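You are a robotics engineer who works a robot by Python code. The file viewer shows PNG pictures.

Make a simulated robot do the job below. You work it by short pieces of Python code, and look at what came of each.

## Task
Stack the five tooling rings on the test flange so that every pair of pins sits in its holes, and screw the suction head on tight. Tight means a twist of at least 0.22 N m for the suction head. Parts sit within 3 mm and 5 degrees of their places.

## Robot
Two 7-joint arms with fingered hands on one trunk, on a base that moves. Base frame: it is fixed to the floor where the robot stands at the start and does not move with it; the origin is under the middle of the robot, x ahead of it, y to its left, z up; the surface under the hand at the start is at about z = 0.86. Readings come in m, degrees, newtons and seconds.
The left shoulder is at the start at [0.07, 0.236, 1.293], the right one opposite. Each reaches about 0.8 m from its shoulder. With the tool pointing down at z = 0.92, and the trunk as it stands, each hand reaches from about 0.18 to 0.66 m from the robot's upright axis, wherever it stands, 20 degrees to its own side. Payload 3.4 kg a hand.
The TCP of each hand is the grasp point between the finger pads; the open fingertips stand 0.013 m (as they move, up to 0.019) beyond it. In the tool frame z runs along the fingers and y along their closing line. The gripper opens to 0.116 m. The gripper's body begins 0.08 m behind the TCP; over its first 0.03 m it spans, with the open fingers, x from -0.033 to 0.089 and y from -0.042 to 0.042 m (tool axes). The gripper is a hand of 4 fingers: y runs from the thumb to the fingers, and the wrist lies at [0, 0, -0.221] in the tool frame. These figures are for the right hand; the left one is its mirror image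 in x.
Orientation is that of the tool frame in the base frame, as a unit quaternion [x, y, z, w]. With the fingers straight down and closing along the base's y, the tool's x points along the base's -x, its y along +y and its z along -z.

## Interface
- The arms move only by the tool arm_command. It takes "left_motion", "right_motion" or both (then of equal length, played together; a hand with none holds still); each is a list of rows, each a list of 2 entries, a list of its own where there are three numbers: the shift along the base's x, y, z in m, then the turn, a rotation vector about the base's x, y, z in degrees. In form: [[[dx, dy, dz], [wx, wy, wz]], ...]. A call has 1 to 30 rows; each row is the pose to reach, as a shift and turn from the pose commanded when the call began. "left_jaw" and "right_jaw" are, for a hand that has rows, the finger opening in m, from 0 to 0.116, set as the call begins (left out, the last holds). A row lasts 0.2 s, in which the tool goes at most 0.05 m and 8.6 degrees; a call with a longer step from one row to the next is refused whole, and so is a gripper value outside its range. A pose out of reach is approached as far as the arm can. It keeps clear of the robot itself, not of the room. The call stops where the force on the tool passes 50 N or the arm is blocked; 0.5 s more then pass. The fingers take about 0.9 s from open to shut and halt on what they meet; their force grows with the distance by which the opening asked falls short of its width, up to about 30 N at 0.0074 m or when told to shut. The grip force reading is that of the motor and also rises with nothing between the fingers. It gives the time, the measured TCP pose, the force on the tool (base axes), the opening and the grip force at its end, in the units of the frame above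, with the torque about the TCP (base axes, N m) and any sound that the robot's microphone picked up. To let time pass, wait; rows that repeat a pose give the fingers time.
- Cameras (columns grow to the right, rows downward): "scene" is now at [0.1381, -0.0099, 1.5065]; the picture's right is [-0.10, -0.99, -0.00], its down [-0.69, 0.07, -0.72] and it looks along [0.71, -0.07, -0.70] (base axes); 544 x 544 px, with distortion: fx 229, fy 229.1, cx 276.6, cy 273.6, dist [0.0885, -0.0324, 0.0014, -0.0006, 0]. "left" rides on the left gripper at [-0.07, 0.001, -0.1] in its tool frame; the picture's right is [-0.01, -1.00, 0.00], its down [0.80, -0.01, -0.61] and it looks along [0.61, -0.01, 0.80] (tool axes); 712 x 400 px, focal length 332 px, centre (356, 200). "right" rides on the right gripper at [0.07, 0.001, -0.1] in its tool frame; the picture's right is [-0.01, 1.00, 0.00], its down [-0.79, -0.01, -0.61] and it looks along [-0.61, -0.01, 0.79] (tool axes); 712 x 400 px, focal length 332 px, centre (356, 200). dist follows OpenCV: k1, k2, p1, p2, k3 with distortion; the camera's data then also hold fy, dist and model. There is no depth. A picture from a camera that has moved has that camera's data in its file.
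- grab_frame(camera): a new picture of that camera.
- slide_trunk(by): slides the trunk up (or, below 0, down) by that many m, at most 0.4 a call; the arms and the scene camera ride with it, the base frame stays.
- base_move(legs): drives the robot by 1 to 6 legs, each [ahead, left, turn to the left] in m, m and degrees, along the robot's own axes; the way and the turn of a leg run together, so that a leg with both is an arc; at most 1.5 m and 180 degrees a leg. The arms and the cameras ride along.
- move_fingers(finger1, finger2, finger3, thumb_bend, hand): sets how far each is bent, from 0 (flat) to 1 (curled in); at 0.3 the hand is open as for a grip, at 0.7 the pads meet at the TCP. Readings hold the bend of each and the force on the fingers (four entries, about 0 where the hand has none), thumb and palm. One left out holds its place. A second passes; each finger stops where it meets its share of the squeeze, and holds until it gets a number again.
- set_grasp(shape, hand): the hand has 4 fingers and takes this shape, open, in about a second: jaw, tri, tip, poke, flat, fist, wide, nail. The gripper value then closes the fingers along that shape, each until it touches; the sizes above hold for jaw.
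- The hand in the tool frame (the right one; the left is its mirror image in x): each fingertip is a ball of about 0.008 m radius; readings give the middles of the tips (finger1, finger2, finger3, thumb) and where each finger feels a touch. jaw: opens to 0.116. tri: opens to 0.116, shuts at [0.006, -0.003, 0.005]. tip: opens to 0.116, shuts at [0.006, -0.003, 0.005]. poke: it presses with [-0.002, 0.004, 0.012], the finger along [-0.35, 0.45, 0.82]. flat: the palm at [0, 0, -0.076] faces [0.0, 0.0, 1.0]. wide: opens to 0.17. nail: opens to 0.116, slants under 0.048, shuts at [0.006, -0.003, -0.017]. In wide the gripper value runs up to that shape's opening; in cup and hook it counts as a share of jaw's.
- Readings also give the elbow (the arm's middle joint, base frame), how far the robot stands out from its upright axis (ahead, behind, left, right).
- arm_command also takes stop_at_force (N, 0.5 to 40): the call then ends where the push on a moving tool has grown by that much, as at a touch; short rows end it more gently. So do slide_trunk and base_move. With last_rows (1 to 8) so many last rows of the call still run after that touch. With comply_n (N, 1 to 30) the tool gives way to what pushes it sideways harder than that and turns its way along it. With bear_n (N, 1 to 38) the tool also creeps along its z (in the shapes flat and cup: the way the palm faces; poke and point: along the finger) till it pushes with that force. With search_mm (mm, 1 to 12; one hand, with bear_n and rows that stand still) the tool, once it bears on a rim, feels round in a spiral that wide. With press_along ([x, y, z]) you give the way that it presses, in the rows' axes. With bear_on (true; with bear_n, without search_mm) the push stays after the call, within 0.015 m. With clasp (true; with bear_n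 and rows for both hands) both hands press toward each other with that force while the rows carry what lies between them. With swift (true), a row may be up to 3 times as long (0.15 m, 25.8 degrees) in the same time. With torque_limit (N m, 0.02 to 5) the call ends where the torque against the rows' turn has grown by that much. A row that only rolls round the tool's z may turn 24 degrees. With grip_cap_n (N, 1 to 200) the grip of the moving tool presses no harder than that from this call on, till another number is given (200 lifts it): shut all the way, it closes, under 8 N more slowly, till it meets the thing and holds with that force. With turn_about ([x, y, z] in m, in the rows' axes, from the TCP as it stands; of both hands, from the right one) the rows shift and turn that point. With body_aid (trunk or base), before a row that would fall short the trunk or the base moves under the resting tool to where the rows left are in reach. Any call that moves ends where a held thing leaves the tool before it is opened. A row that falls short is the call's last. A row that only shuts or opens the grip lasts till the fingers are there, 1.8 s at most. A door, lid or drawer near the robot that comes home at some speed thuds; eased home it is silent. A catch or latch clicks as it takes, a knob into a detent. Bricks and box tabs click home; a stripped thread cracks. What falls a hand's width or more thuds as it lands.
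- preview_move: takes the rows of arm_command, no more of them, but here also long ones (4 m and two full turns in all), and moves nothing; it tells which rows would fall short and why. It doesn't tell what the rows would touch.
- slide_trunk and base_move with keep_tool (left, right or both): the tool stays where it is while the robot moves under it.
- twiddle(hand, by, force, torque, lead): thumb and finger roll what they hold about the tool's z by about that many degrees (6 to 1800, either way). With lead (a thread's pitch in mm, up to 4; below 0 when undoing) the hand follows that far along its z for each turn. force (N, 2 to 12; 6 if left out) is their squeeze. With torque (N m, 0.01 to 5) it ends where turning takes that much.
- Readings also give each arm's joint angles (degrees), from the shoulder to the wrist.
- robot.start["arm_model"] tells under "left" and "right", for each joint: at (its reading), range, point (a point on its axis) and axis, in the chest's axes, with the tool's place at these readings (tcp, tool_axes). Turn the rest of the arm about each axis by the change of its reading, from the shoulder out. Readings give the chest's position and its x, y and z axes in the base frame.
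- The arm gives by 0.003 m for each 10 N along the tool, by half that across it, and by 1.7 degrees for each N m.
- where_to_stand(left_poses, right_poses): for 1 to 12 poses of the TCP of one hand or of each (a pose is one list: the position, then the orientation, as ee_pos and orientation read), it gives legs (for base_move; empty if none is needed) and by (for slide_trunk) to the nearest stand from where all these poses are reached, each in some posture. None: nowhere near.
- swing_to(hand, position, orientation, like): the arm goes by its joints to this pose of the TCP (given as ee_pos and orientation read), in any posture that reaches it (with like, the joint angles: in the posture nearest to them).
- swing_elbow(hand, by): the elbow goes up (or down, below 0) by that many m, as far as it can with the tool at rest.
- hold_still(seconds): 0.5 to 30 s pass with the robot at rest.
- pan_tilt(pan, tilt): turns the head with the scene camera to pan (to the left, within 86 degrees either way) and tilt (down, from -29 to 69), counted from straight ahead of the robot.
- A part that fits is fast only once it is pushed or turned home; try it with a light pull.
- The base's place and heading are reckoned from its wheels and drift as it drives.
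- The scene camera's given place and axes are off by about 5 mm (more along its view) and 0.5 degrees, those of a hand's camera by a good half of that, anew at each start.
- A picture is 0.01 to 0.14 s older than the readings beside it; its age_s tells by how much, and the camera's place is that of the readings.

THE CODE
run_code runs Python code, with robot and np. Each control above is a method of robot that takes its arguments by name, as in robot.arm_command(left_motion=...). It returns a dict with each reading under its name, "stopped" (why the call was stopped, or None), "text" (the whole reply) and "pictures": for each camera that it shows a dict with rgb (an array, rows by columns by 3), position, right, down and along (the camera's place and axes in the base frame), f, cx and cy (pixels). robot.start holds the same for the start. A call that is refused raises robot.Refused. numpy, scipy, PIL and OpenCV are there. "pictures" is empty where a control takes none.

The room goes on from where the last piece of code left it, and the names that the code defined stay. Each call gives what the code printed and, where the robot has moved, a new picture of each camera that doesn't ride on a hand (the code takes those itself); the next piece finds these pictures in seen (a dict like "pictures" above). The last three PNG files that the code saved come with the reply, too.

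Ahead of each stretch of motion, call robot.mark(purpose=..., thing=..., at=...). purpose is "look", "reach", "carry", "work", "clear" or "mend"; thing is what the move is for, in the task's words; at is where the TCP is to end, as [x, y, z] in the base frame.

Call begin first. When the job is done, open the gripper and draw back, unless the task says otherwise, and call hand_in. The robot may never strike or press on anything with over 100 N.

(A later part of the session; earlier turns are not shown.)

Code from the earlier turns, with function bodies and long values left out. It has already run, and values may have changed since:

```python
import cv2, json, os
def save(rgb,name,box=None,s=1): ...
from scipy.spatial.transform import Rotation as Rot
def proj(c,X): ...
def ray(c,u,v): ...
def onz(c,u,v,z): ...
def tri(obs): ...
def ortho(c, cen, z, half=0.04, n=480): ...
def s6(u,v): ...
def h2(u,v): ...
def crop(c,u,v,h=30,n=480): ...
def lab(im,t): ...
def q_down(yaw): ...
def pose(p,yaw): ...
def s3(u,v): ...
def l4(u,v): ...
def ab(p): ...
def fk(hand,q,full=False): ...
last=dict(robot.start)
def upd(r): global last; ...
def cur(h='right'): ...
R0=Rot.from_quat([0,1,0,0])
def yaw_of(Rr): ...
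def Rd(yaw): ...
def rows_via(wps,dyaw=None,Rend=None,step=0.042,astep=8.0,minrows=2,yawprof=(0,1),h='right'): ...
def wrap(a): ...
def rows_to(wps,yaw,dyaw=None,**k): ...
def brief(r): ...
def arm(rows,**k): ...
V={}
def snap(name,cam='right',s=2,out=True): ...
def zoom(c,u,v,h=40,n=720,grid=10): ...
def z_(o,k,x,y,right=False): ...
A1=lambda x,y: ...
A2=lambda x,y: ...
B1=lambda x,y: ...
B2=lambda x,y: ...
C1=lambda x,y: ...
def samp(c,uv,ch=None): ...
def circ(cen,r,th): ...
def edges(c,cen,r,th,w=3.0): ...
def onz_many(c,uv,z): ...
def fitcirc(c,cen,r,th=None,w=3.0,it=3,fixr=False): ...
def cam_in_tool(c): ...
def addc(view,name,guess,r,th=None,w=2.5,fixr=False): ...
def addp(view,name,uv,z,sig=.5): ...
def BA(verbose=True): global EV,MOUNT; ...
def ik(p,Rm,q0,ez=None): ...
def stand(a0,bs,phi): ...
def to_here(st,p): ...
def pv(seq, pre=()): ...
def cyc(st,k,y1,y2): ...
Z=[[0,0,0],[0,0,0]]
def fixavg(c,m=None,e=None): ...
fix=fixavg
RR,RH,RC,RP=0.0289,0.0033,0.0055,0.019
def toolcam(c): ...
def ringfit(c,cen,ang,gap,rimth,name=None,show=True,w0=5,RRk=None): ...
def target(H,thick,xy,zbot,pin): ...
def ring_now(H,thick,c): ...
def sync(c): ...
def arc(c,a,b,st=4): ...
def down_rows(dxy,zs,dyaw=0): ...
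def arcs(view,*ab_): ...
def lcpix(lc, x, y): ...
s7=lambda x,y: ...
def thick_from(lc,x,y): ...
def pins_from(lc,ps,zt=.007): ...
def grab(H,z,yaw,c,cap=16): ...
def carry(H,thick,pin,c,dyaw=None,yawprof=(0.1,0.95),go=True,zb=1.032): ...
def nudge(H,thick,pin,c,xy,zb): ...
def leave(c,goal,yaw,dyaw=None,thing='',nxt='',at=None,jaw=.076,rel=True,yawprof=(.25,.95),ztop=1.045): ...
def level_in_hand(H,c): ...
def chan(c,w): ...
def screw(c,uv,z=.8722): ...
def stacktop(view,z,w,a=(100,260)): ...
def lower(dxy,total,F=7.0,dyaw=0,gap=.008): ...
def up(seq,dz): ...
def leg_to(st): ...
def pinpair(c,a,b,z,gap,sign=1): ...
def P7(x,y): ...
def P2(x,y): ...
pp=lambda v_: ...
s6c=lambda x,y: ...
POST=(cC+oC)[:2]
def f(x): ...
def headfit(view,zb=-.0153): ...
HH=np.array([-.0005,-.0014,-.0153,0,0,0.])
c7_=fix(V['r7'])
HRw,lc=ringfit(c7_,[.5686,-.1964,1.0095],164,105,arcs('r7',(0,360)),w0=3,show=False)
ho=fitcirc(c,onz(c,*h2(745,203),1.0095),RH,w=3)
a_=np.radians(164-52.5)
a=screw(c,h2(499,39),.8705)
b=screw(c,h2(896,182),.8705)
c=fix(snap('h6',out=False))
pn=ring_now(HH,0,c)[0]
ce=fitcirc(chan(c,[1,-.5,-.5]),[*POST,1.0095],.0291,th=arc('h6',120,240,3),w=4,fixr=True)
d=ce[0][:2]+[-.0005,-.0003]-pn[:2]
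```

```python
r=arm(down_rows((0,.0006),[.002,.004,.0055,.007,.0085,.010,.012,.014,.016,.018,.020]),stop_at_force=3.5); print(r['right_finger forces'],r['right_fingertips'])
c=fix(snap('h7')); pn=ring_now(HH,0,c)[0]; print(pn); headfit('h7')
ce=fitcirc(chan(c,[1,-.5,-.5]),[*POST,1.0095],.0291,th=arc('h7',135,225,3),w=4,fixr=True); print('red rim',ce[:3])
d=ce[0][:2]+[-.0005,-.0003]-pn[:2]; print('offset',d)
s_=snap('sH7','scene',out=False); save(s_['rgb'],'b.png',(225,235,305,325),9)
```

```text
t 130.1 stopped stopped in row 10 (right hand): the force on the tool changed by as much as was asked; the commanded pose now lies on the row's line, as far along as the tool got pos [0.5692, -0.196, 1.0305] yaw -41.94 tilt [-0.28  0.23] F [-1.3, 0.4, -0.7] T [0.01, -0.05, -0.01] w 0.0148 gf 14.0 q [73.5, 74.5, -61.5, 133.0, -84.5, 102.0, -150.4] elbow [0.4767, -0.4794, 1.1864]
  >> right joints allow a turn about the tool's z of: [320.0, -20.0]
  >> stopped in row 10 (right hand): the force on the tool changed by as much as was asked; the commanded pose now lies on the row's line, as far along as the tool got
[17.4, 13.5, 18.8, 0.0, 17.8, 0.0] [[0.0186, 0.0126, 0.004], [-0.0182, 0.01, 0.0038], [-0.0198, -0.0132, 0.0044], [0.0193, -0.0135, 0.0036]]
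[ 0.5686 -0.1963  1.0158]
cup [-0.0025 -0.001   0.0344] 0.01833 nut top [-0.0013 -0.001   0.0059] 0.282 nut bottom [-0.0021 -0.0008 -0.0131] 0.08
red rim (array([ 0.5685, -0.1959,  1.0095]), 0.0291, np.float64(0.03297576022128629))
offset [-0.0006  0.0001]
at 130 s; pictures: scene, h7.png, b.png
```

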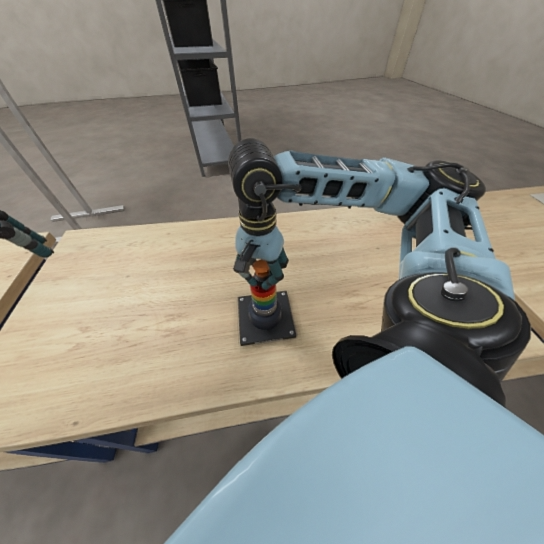

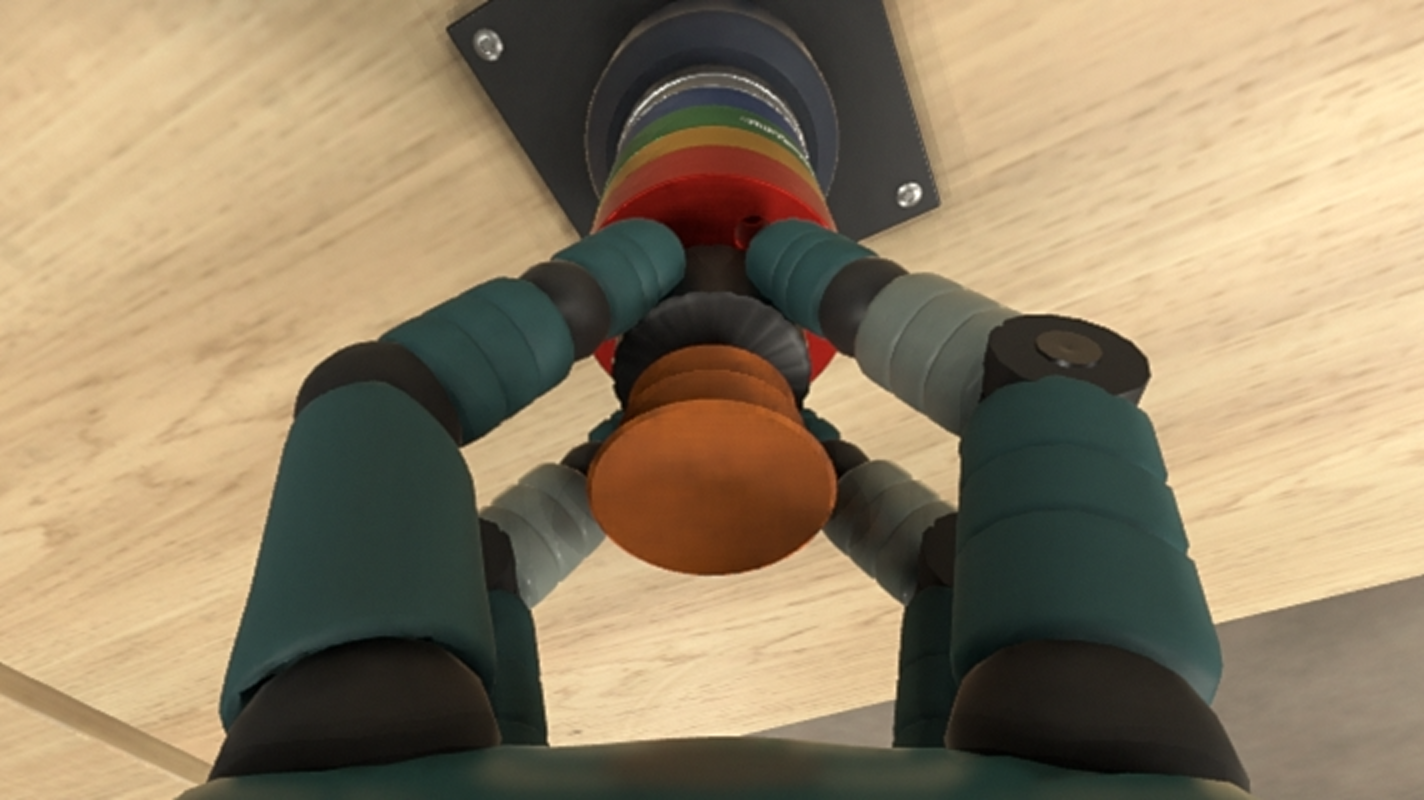

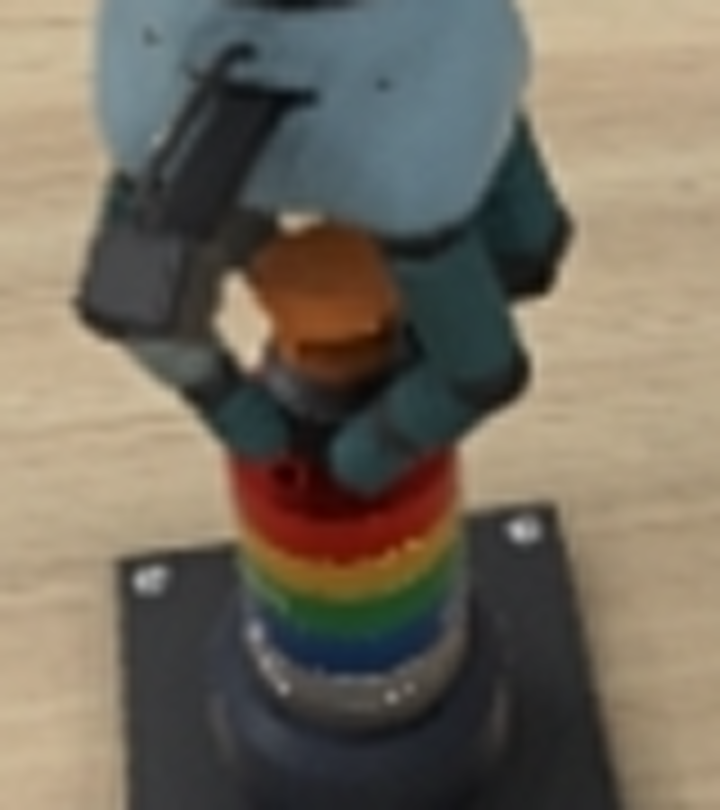

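```python
robot.mark(purpose='work',thing='suction head',at=[0.569,-0.196,1.025])
def rollrows(total,step=18):
    n=int(np.ceil(abs(total)/step))+1; w=np.ones(n); w[0]=w[-1]=.5; a=np.cumsum(w)/w.sum()*total
    return [[[0,0,0],[0,0,float(x)]] for x in a]
ta=(Rot.from_matrix(c['Rt'])*R0.inv()).apply([-.0004,-.001,0]); print(ta)
rows=rollrows(-312,16)
print(robot.preview_move(right_motion=rows)['text'].split('\n')[0])
r=arm(rows,bear_n=3,torque_limit=0.2,turn_about=[float(v) for v in ta]); print(r['right_finger forces'],r['right_fingertips'])
c=fix(snap('h8')); pn=ring_now(HH,0,c)[0]; print(c['T'],pn)
```

```text
[-0.001  -0.0005  0.    ]
every row is in reach
t 134.9 stopped None pos [0.5683, -0.1944, 1.0298] yaw 5.96 tilt [-0.25  0.45] F [-0.1, 2.3, 2.1] T [0.05, -0.04, 0.05] w 0.0148 gf 14.3 q [69.2, 74.1, -57.1, 133.3, -85.1, 102.7, 161.9] elbow [0.4758, -0.4804, 1.1808]
  >> right joints allow a turn about the tool's z of: [10.0, -330.0]
[19.1, 13.4, 21.1, 0.0, 16.3, 0.0] [[0.0186, 0.0126, 0.004], [-0.019, 0.0114, 0.0046], [-0.0193, -0.0113, 0.0046], [0.0186, -0.0137, 0.0029]]
[ 0.5683 -0.1937  1.03  ] [ 0.5679 -0.1945  1.0147]
at 135 s; pictures: scene, h8.png
```

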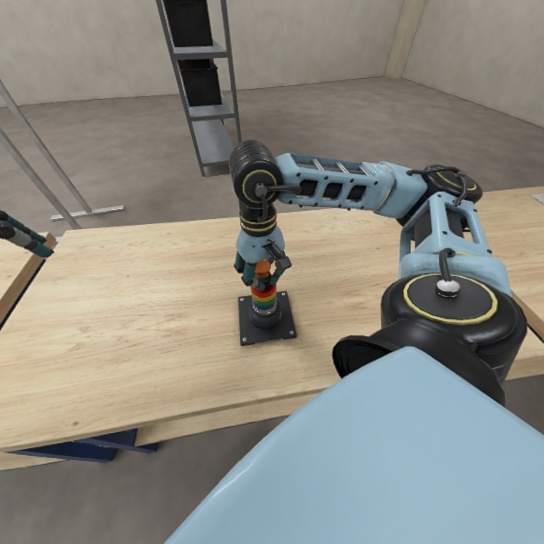

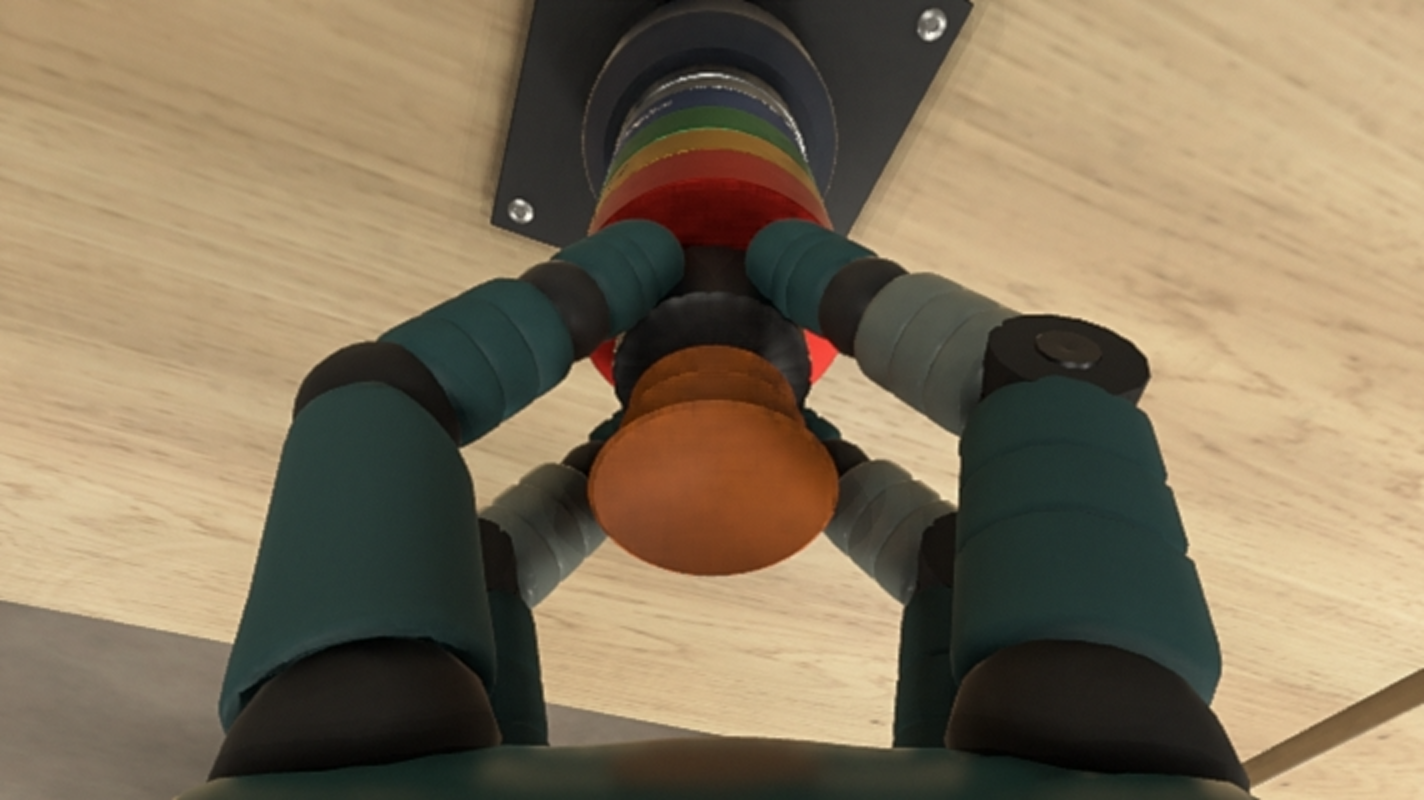

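```python
def unwind(total,shift=(0,0,0),jaw=.036):
    rows=[Z]+[[[float(v) for v in shift],r_[1]] for r_ in rollrows(total,23.5)]
    rows[1][1]=[0,0,min(rows[1][1][2],8.0)]
    rows=[Z,[[float(v) for v in shift],[0,0,6.0]]]+[[[float(v) for v in shift],[0,0,float(x)]] for x in np.linspace(6,total,int(np.ceil((total-6)/23.5))+1)[1:]]
    pr=robot.preview_move(right_motion=rows)['text'].split('\n')[0]; assert pr.startswith('every'),pr
    return arm(rows,right_jaw=jaw)
def gapfit(view):
    c=fix(V[view])
    red=fitcirc(chan(c,[1,-.5,-.5]),[*POST,1.0095],.0291,th=arcs(view,(140,220),(78,102),(258,282)),w=5,it=4)
    k=.0291/red[1]; cr=c['position']+(red[0]-c['position'])*k
    cup=fitcirc(chan(c,[1,-.3,-.7]),[*cr[:2],c['T'][2]+.0323],.0178,th=arc(view,-125,126,4),w=7,it=4)
    # nut bottom edge on the ring's axis
    out=[]
    for g in [0,.003,.006]:
        nb=fitcirc(c,[*cr[:2],cr[2]+g],.0175,th=arc(view,135,226,3),w=6,it=4,fixr=True)[0]
        d=(nb-c['position']); t=((cr-c['position'])[:2]@d[:2])/(d[:2]@d[:2]); out.append((c['position']+t*d)[2]-cr[2])
    d=cup[0]-c['position']; t=((cr-c['position'])[:2]@d[:2])/(d[:2]@d[:2]); zc=(c['position']+t*d)[2]-cr[2]
    print('T',c['T'],'red',cr,'res %.3f'%red[2],'gap by nut',np.round(out,4),'cup height over red %.4f'%zc,'cup lateral',(c['position']+t*d)[:2]-cr[:2]); return cr,c
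sh=(Rot.from_matrix(c['Rt'])*R0.inv()).apply([-.0004,-.001,0])
r=unwind(330,(sh[0],sh[1],0)); snap('h9'); cr,c=gapfit('h9')
```

```text
t 139.8 stopped None pos [0.5668, -0.197, 1.0296] yaw -23.79 tilt [-0.43  0.21] F [-0.7, -0.9, -0.5] T [0.01, -0.01, 0.02] w 0.0377 gf 0.1 q [62.7, 73.3, -51.1, 133.5, -86.6, 104.1, -168.5] elbow [0.4751, -0.4803, 1.1748]
  >> right joints allow a turn about the tool's z of: [340.0, 0.0]
T [ 0.5676 -0.1971  1.0293] red [ 0.5683 -0.1956  1.0085] res 0.101 gap by nut [0.0034 0.0042 0.0049] cup height over red 0.0542 cup lateral [-0.0002 -0.0004]
at 140 s; pictures: scene, h9.png
```

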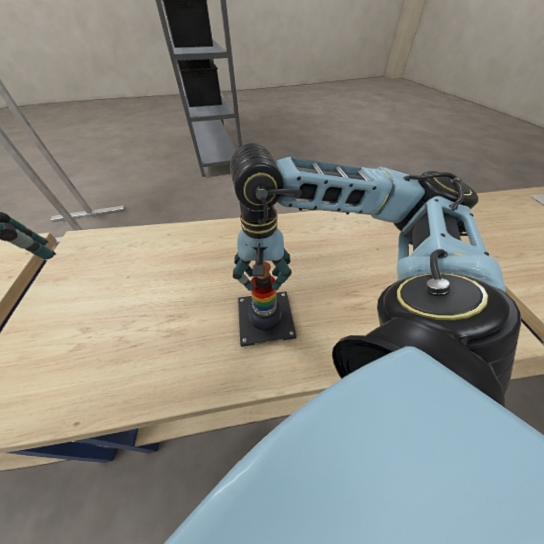

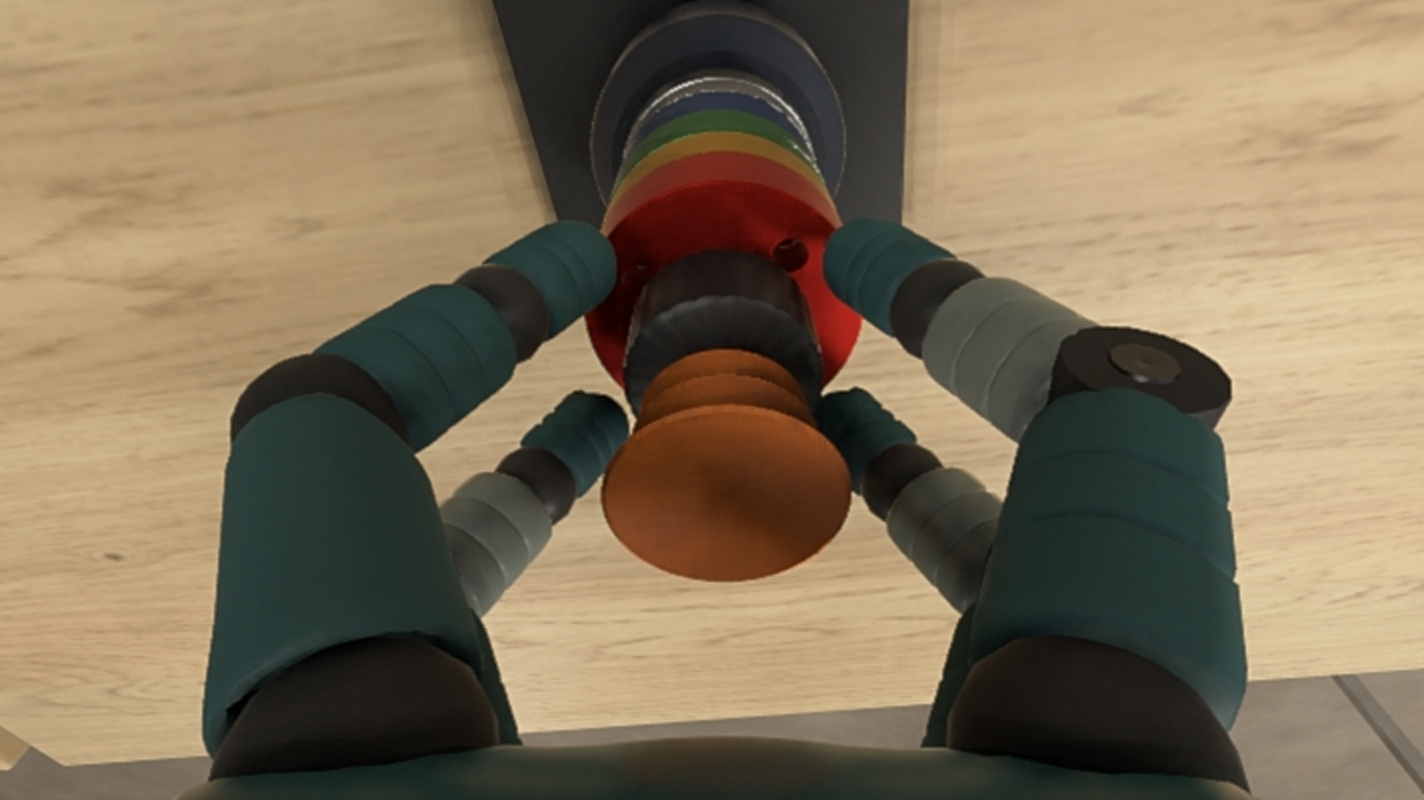

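```python
def stroke(total=-330,step=20,tl=.2,cap=14,ta=None):
    rows=[Z]+rollrows(total,step)
    pr=robot.preview_move(right_motion=rows)['text'].split('\n')[0]; assert pr.startswith('every'),pr
    k={} if ta is None else {'turn_about':[float(v) for v in ta]}
    r=arm(rows,right_jaw=0.0,grip_cap_n=cap,bear_n=3,torque_limit=tl,**k); print(r['right_finger forces'],r['right_fingertips']); return r
r=arm([[[.0003,.0007,0],[0,0,0]]],right_jaw=.026)
c=fix(snap('h10',out=False)); cr,c=gapfit('h10'); print(last['right_finger forces'])
```

```text
t 140.9 stopped None pos [0.5698, -0.1963, 1.0297] yaw -23.90 tilt [-0.45  0.09] F [-0.7, 0.4, -0.2] T [-0.01, 0.0, 0.01] w 0.0248 gf 0.0 q [62.8, 73.0, -51.2, 133.2, -86.7, 104.3, -168.3] elbow [0.4744, -0.4795, 1.1746]
  >> right joints allow a turn about the tool's z of: [340.0, 0.0]
T [ 0.5699 -0.196   1.0301] red [ 0.5694 -0.196   1.0093] res 0.185 gap by nut [0.0032 0.004  0.0048] cup height over red 0.0539 cup lateral [0. 0.]
[0.0, 0.0, 0.0, 0.0, 0.0, 0.0]
at 141 s; pictures: scene
```

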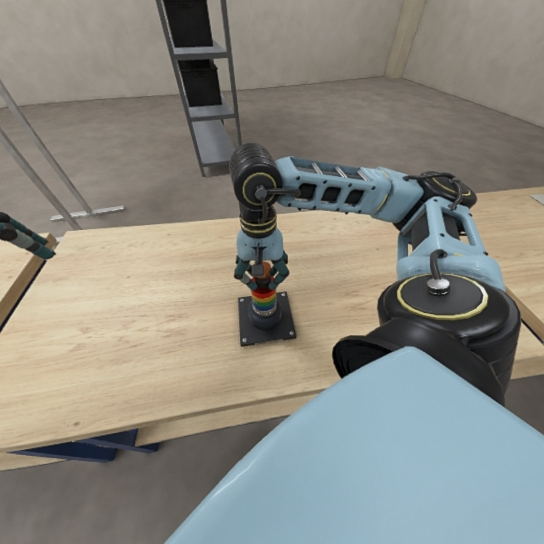

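```python
r=stroke(-332); c=fix(snap('h11',out=False)); print(c['T'])
if r['stopped'] is None:
    r=unwind(332,jaw=.03); snap('h12'); cr,c=gapfit('h12')
```

```text
t 147.2 stopped None pos [0.568, -0.1969, 1.0262] yaw 4.36 tilt [-0.45 -0.13] F [0.7, 2.0, 3.2] T [0.01, 0.02, 0.05] w 0.0137 gf 13.6 q [59.4, 72.0, -48.2, 133.3, -87.9, 105.4, 163.6] elbow [0.4738, -0.4775, 1.1682]
  >> right joints allow a turn about the tool's z of: [0.0, -330.0]
[15.4, 13.0, 13.1, 0.1, 14.0, 0.0] [[0.0186, 0.0144, 0.0041], [-0.0189, 0.0112, 0.0038], [-0.0192, -0.0125, 0.0048], [0.0188, -0.0133, 0.0045]]
[ 0.5681 -0.196   1.0259]
t 151.7 stopped None pos [0.5693, -0.1954, 1.0262] yaw -23.77 tilt [-0.42  0.21] F [-0.1, -0.4, 0.5] T [-0.02, 0.04, -0.01] w 0.031 gf 0.1 q [54.7, 71.0, -43.3, 133.4, -88.9, 106.7, -168.5] elbow [0.4757, -0.4748, 1.1613]
  >> right joints allow a turn about the tool's z of: [340.0, 0.0]
T [ 0.5694 -0.1963  1.0263] red [ 0.5684 -0.1965  1.0109] res 0.094 gap by nut [0.0021 0.0029 0.0038] cup height over red 0.0511 cup lateral [0.0002 0.0004]
at 152 s; pictures: scene, h12.png
```

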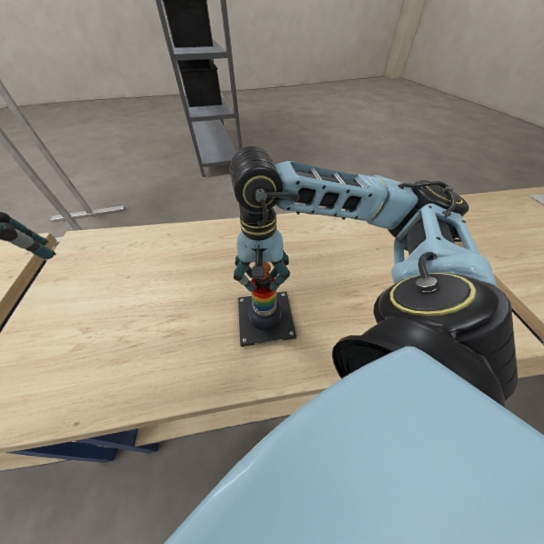

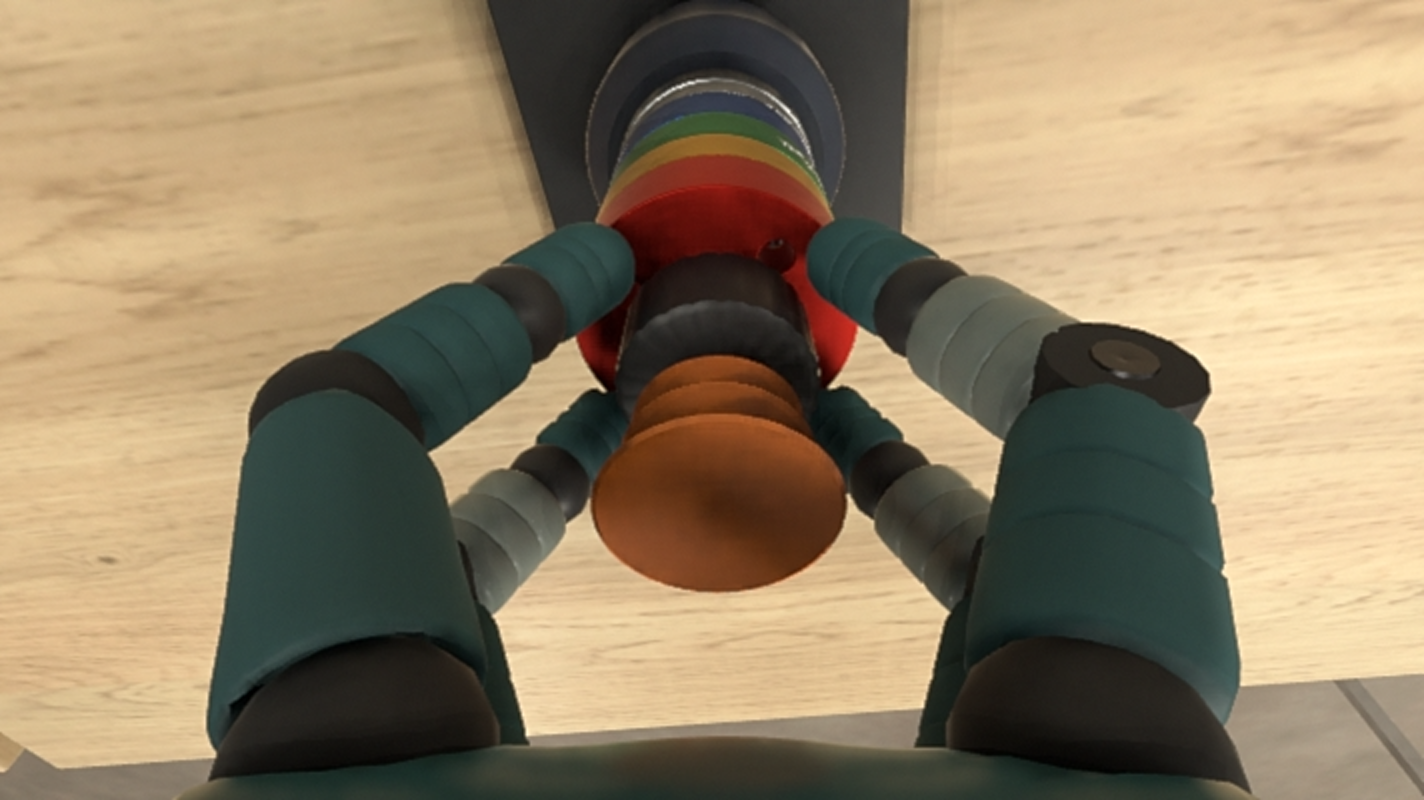

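```python
ims=[]
for v_,hp in [('h5',(745,203)),('h9',(790,254)),('h10',None),('h12',(776,254))]:
    c=fix(V[v_]); cc=chan(c,[1,-.5,-.5])
    red=fitcirc(cc,[*POST,1.0095],.0291,th=arcs(v_,(140,220)) if v_=='h5' else arcs(v_,(140,220),(72,92),(268,288)),w=5,it=4,fixr=True)
    if hp: 
        h=onz(c,*h2(*hp),1.0095); dd=h-red[0]; print(v_,red[0],round(red[2],3),'hole r %.4f'%np.linalg.norm(dd),'mid %.1f'%(np.degrees(np.arctan2(dd[1],dd[0]))+52.5))
    im=ortho(c,red[0],1.0095,half=.035,n=700); im=np.clip((im/255.)**.55*255,0,255).astype(np.uint8).copy()
    for a_ in [164.1-52.5,164.1+52.5]:
        cv2.circle(im,(int(350+190*np.cos(np.radians(a_))),int(350-190*np.sin(np.radians(a_)))),33,(0,255,255),1)
    cv2.circle(im,(350,350),291,(0,255,255),1); cv2.circle(im,(350,350),175,(0,255,255),1); ims.append(lab(im,v_))
save(np.vstack([np.hstack(ims[:2]),np.hstack(ims[2:])]),'a.png')
s_=snap('sH12','scene',out=False); save(s_['rgb'],'b.png',(225,235,305,325),9)
```

```text
h5 [ 0.5696 -0.1959  1.0095] 0.037 hole r 0.0192 mid 165.8
h9 [ 0.568  -0.1955  1.0095] 0.098 hole r 0.0192 mid 166.2
h12 [ 0.5689 -0.1964  1.0095] 0.103 hole r 0.0193 mid 171.9
at 152 s; pictures: a.png, b.png
```

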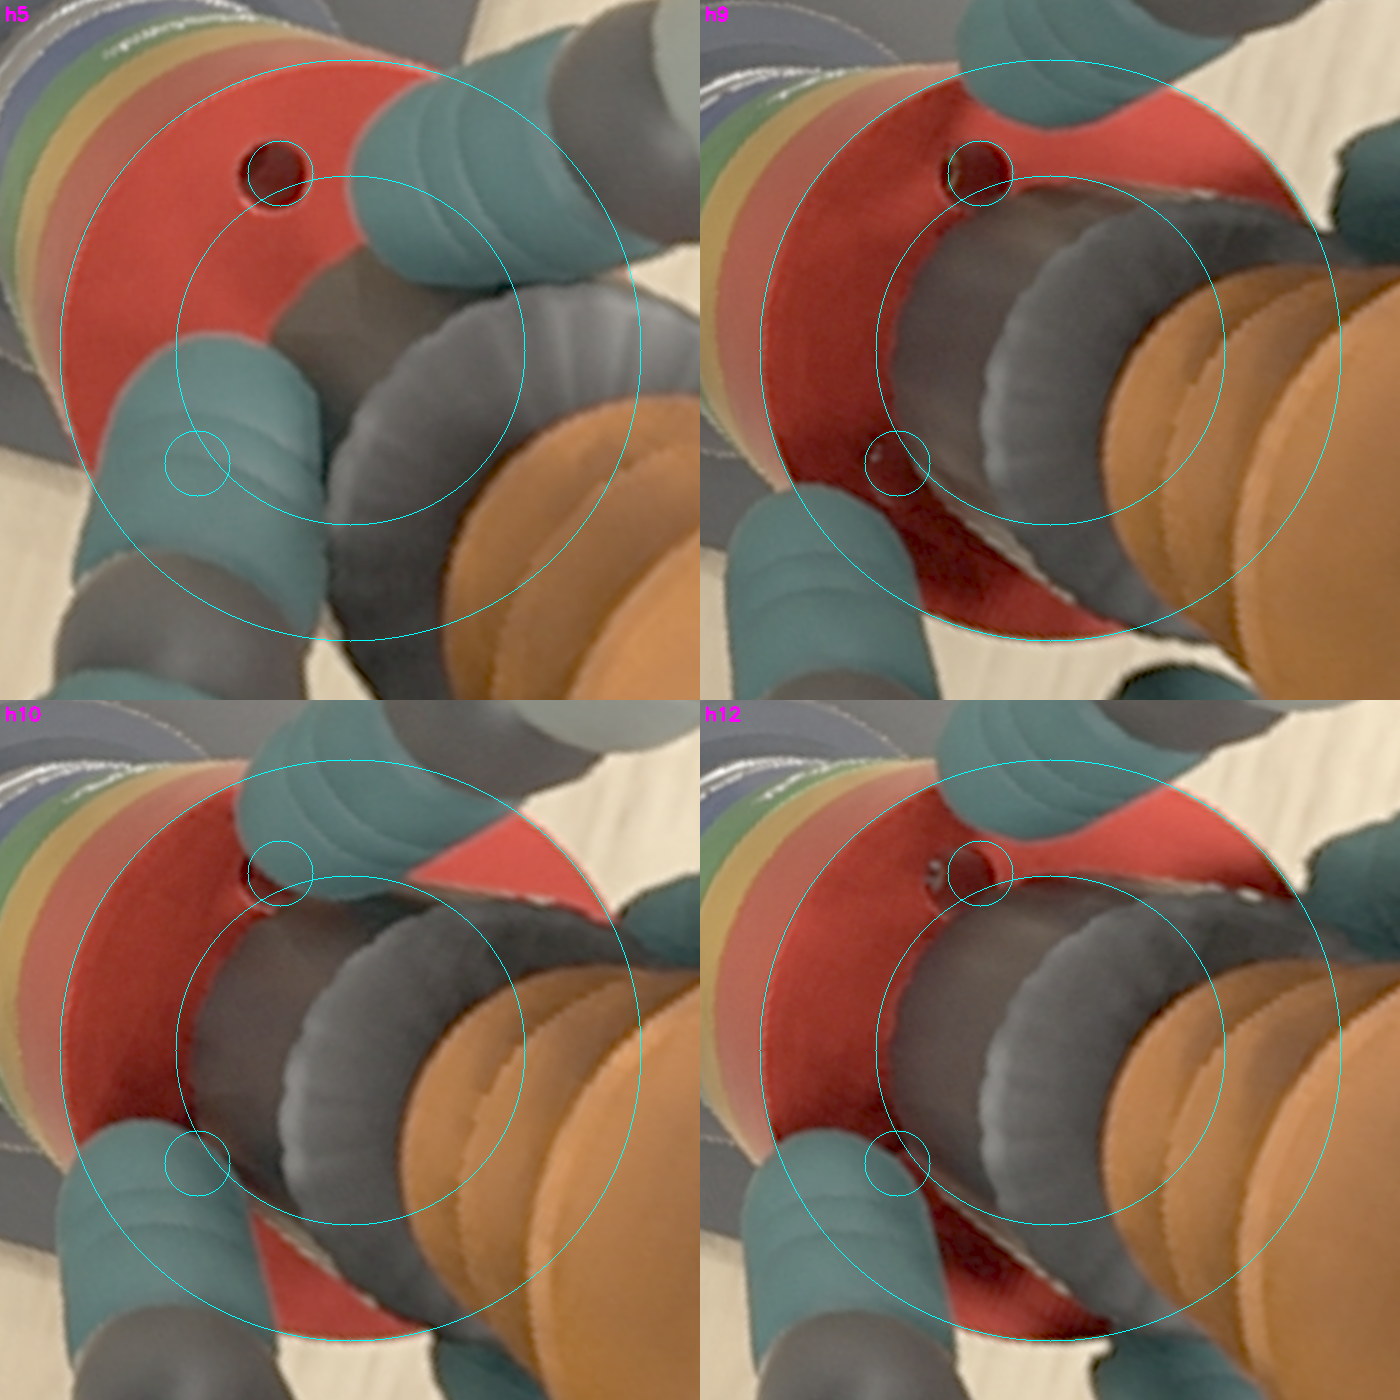

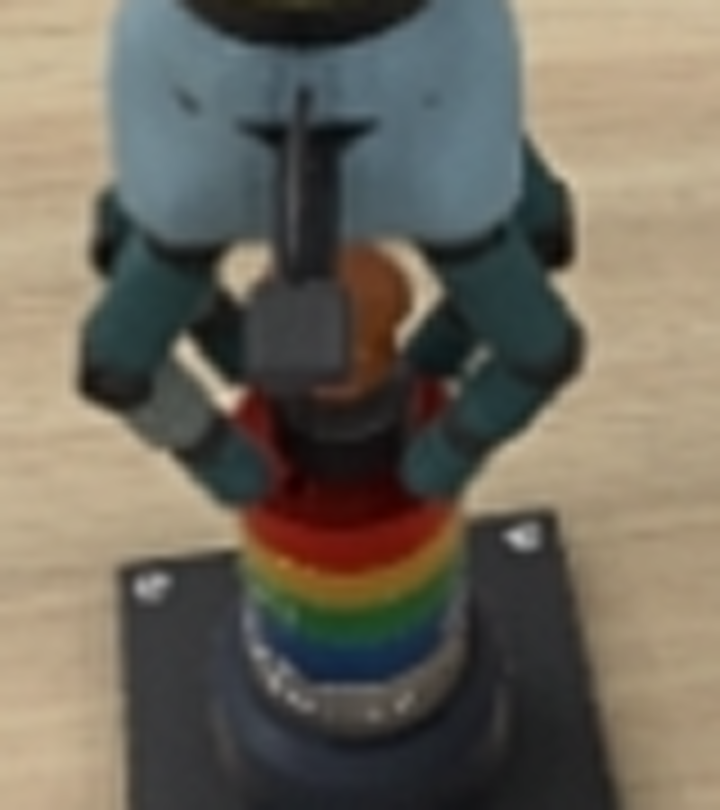

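```python
def axis_of(view):
    c=fix(V[view]); th=np.r_[arc(view,95,135,2),arc(view,225,265,2)]
    ce=fitcirc(c,[.569,-.196,.9175],.0400,th=th,w=5,it=4,fixr=False); return ce
def unwrap(view,cen,a0=40,a1=290,z0=.925,z1=1.012,k=5.6):
    c=fix(V[view]); th=np.radians(np.linspace(a0,a1,int((a1-a0)*k))); zz=np.linspace(z1,z0,230)
    X=np.stack(np.broadcast_arrays(cen[0]+.029*np.cos(th)[None],cen[1]+.029*np.sin(th)[None],zz[:,None]),-1)
    uv=proj(c,X).astype(np.float32); im=cv2.remap(c['rgb'],uv[...,0],uv[...,1],cv2.INTER_CUBIC)
    im=np.clip((im/255.)**.7*255,0,255).astype(np.uint8).copy()
    for a in range(a0,a1,10): cv2.line(im,(int((a-a0)*k),0),(int((a-a0)*k),12),(0,255,255),1); cv2.putText(im,str(a),(int((a-a0)*k)-10,24),0,.35,(0,255,255),1)
    cv2.putText(im,view,(5,200),0,.7,(255,0,255),2); return im
ims=[]
for v_,cen in [('h5',(.5693,-.196)),('h7',(.5682,-.196)),('h8',(.568,-.195)),('h9',(.568,-.1957)),('h11',(.5682,-.196)),('h12',(.5689,-.1964))]: ims.append(unwrap(v_,cen))
save(np.vstack(ims),'a.png')
g_=lambda im:np.clip((im/255.)**.55*255,0,255).astype(np.uint8)
save(g_(np.hstack([zoom(V['h9'],394,127,16,480,5),zoom(V['h12'],388,127,16,480,5),zoom(V['h7'],375,115,16,480,5)])),'b.png')
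save(V['h11']['rgb'],'c.png',(256,20,456,220),4)
```

```text
zoom origin 378 111 scale 15.0
zoom origin 372 111 scale 15.0
zoom origin 359 99 scale 15.0
at 152 s; pictures: a.png, b.png, c.png
```

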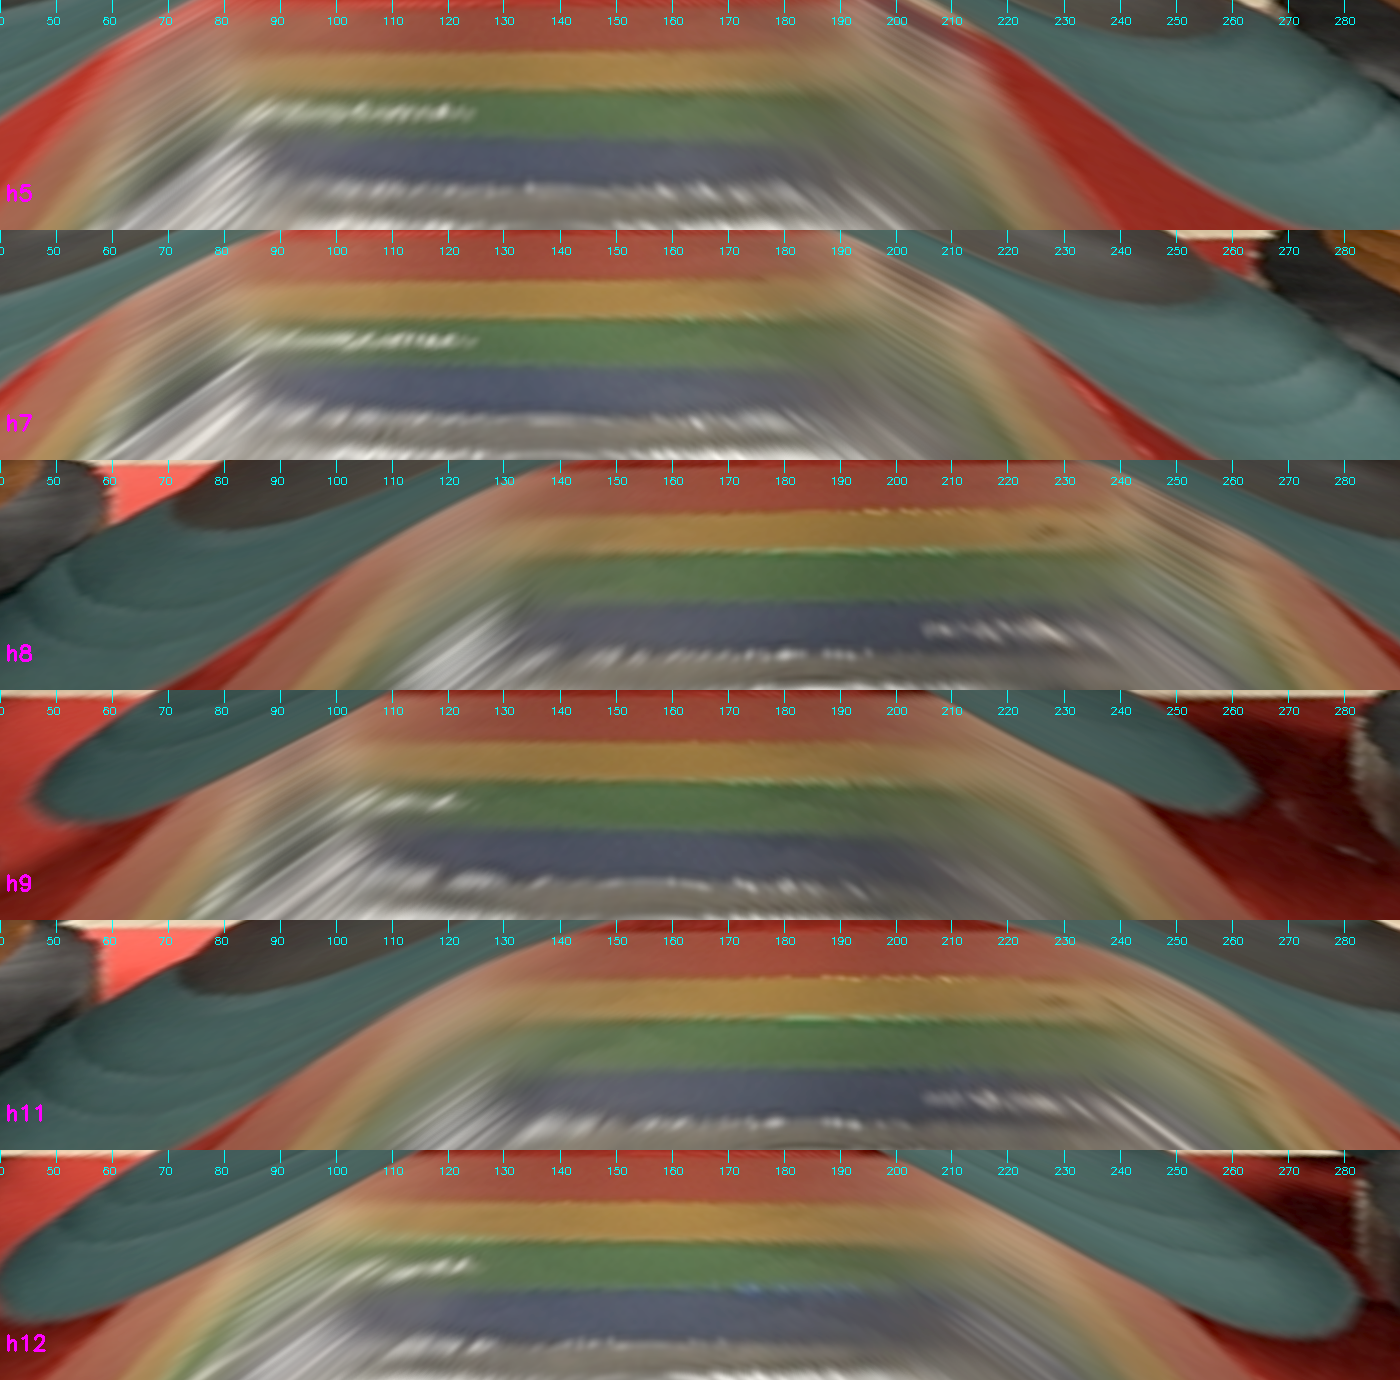

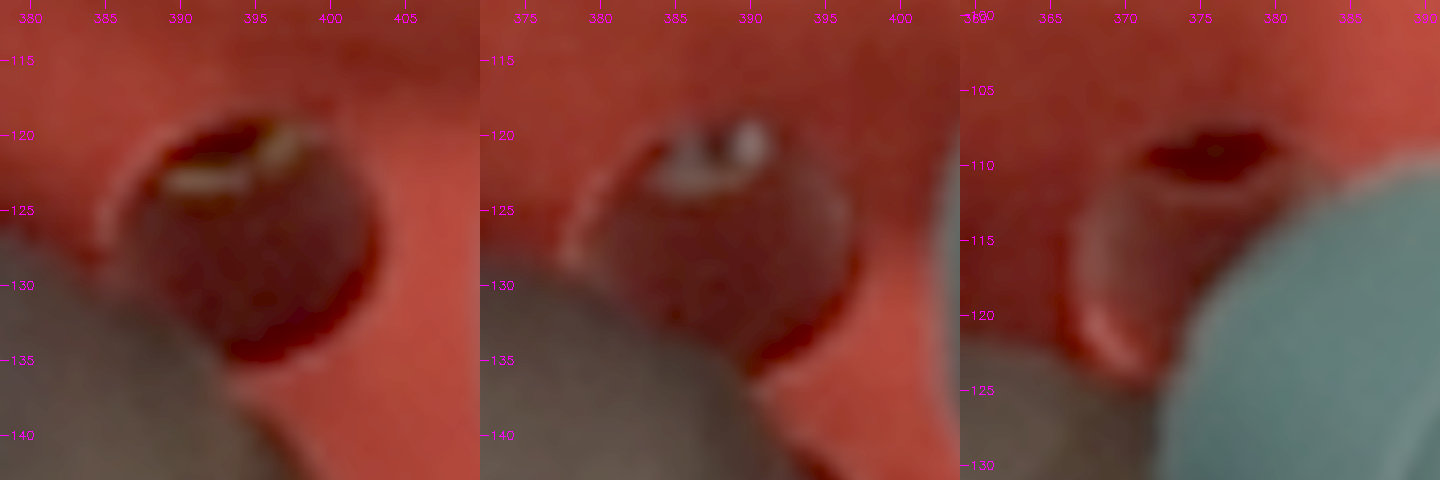

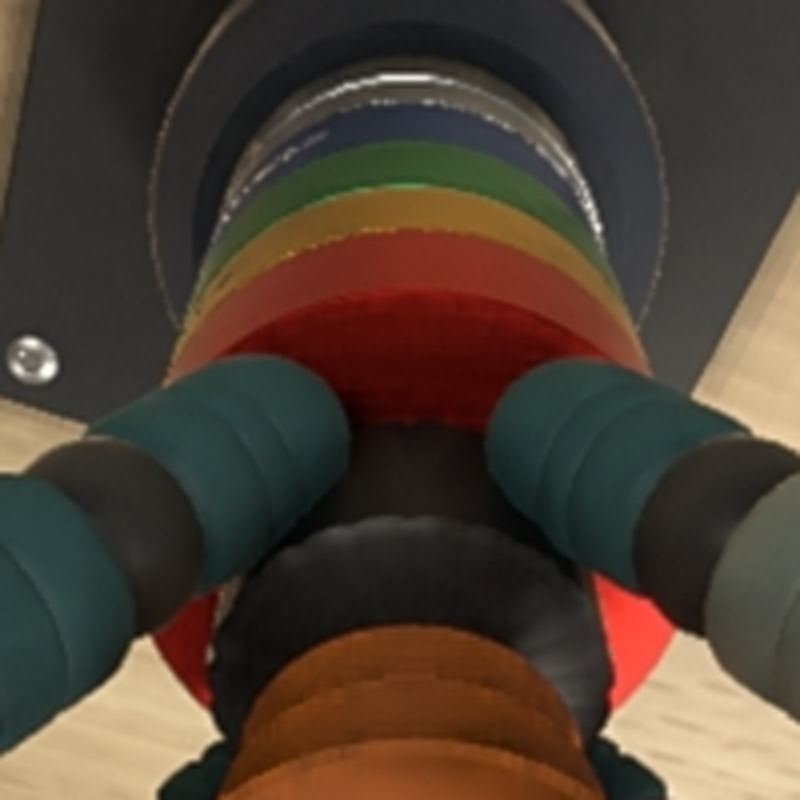

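```python
c=fix(V['h12']); p0=c['T']; robot.mark(purpose='mend',thing='red and yellow tooling rings',at=[.5688,-.1963,.9968])
dxy=[-.0003,0]
rows=[[[0,0,.002],[0,0,0]],[[0,0,.003],[0,0,0]],[[0,0,.003],[0,0,0]],[[0,0,.001],[0,0,0]]]+[[[dxy[0],dxy[1],z],[0,0,0]] for z in [-.008,-.018,-.026,-.0295]]
print(robot.preview_move(right_motion=rows)['text'].split('\n')[0])
r=arm(rows[:3],right_jaw=.066); print(r['right_fingertips'])
if r['right_width']>.06:
    r=arm([[[dxy[0],dxy[1],z-.003],[0,0,0]] for z in [-.004,-.014,-.024,-.0295]]); print(r['right_finger forces'])
c=fix(snap('m1')); print(c['T'])
```

```text
every row is in reach
t 152.7 stopped None pos [0.5685, -0.195, 1.0278] yaw -23.77 tilt [-0.42  0.21] F [-0.5, 0.4, -0.1] T [-0.02, 0.02, 0.0] w 0.0657 gf 0.0 q [55.0, 70.7, -43.1, 133.4, -88.6, 107.1, -168.2] elbow [0.4774, -0.4739, 1.1613]
  >> right joints allow a turn about the tool's z of: [340.0, 0.0]
[[0.0188, 0.0405, 0.0055], [-0.0194, 0.0406, 0.0045], [-0.0187, -0.0405, 0.0042], [0.0181, -0.0415, 0.0046]]
t 154.0 stopped None pos [0.5685, -0.196, 0.9956] yaw -23.77 tilt [-0.42  0.21] F [-0.2, -0.2, -0.5] T [0.01, 0.0, -0.03] w 0.0658 gf 0.0 q [50.7, 72.1, -45.6, 134.0, -93.5, 102.2, -169.5] elbow [0.4702, -0.4793, 1.1591]
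  >> right joints allow a turn about the tool's z of: [340.0, 0.0]
[0.0, 0.0, 0.0, 0.0, 0.1, 0.1]
[ 0.5691 -0.1962  0.9958]
at 154 s; pictures: scene, m1.png
```

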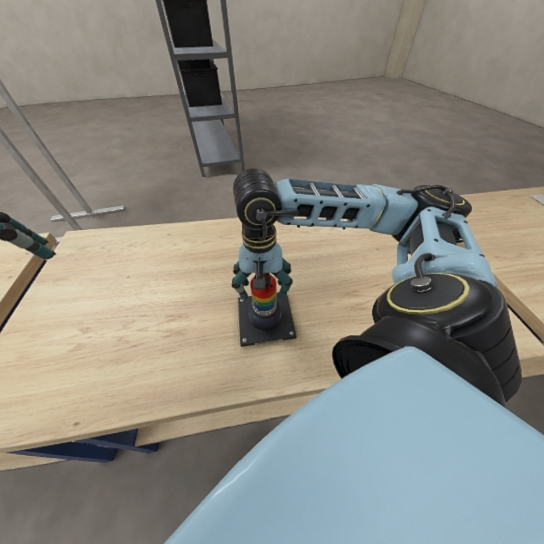

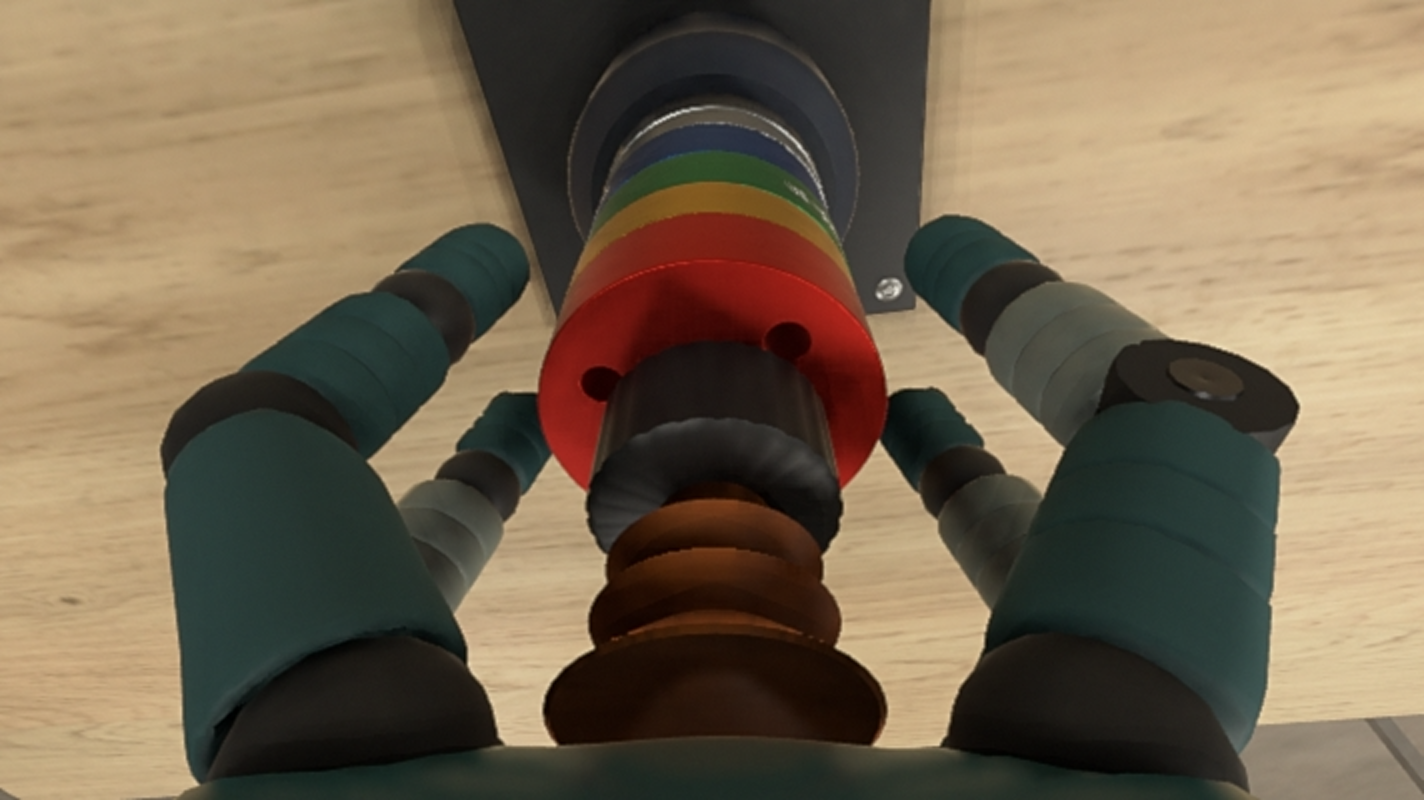

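```python
def redpose(view,h1,h2__,rim=((95,265),),z=1.0095,show=True):
    c=fix(V[view]); cc=chan(c,[1,-.5,-.5])
    red=fitcirc(cc,[.5688,-.1962,z],.0291,th=arcs(view,*rim),w=5,it=4)
    k=.0291/red[1]; cr=c['position']+(red[0]-c['position'])*k
    hs=[]
    for p in (h1,h2__):
        g=onz(c,*h2(*p),cr[2]); az=np.degrees(np.arctan2(*(g-cr)[1::-1]))
        ce=fitcirc(cc,g,.0034,th=np.radians(az+np.r_[-100:101:8]),w=3,fixr=True)[0]; hs.append(ce)
    dd=(hs[1]-hs[0])[:2]; ang=np.degrees(np.arctan2(dd[1],dd[0]))%360-90
    print('red',cr,'r %.5f res %.3f'%red[1:3],'holes apart %.4f (%.4f)'%(np.linalg.norm(dd),2*RP*np.sin(np.radians(52.5))),'angle %.1f'%ang,[round(np.degrees(np.arctan2(*(h-cr)[1::-1]))%360,1) for h in hs])
    return cr,ang
cr,ang=redpose('m1',(788,341),(602,384),rim=((75,285),))
c=fix(V['m1'])
for g in [0,.002,.004]:
    nb=fitcirc(c,[*cr[:2],cr[2]+g],.0175,th=arc('m1',150,211,3),w=6,it=4,fixr=True)[0]; print(g,nb-cr)
save(np.vstack([unwrap('m1',cr[:2]),unwrap('r7',(.5689,-.1966),200,450),unwrap('y5',(.568,-.1967),200,450),unwrap('y7',(.5683,-.1963),200,450)]),'a.png')
save(g_(V['m1']['rgb']),'b.png',(256,40,456,240),5)
```

```text
red [ 0.5683 -0.1969  1.0098] r 0.02920 res 0.095 holes apart 0.0307 (0.0301) angle 171.3 [np.float64(118.2), np.float64(224.2)]
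0 [ 0.002  -0.0005  0.    ]
0.002 [0.0009 0.     0.002 ]
0.004 [-0.0003  0.0005  0.004 ]
at 154 s; pictures: a.png, b.png
```

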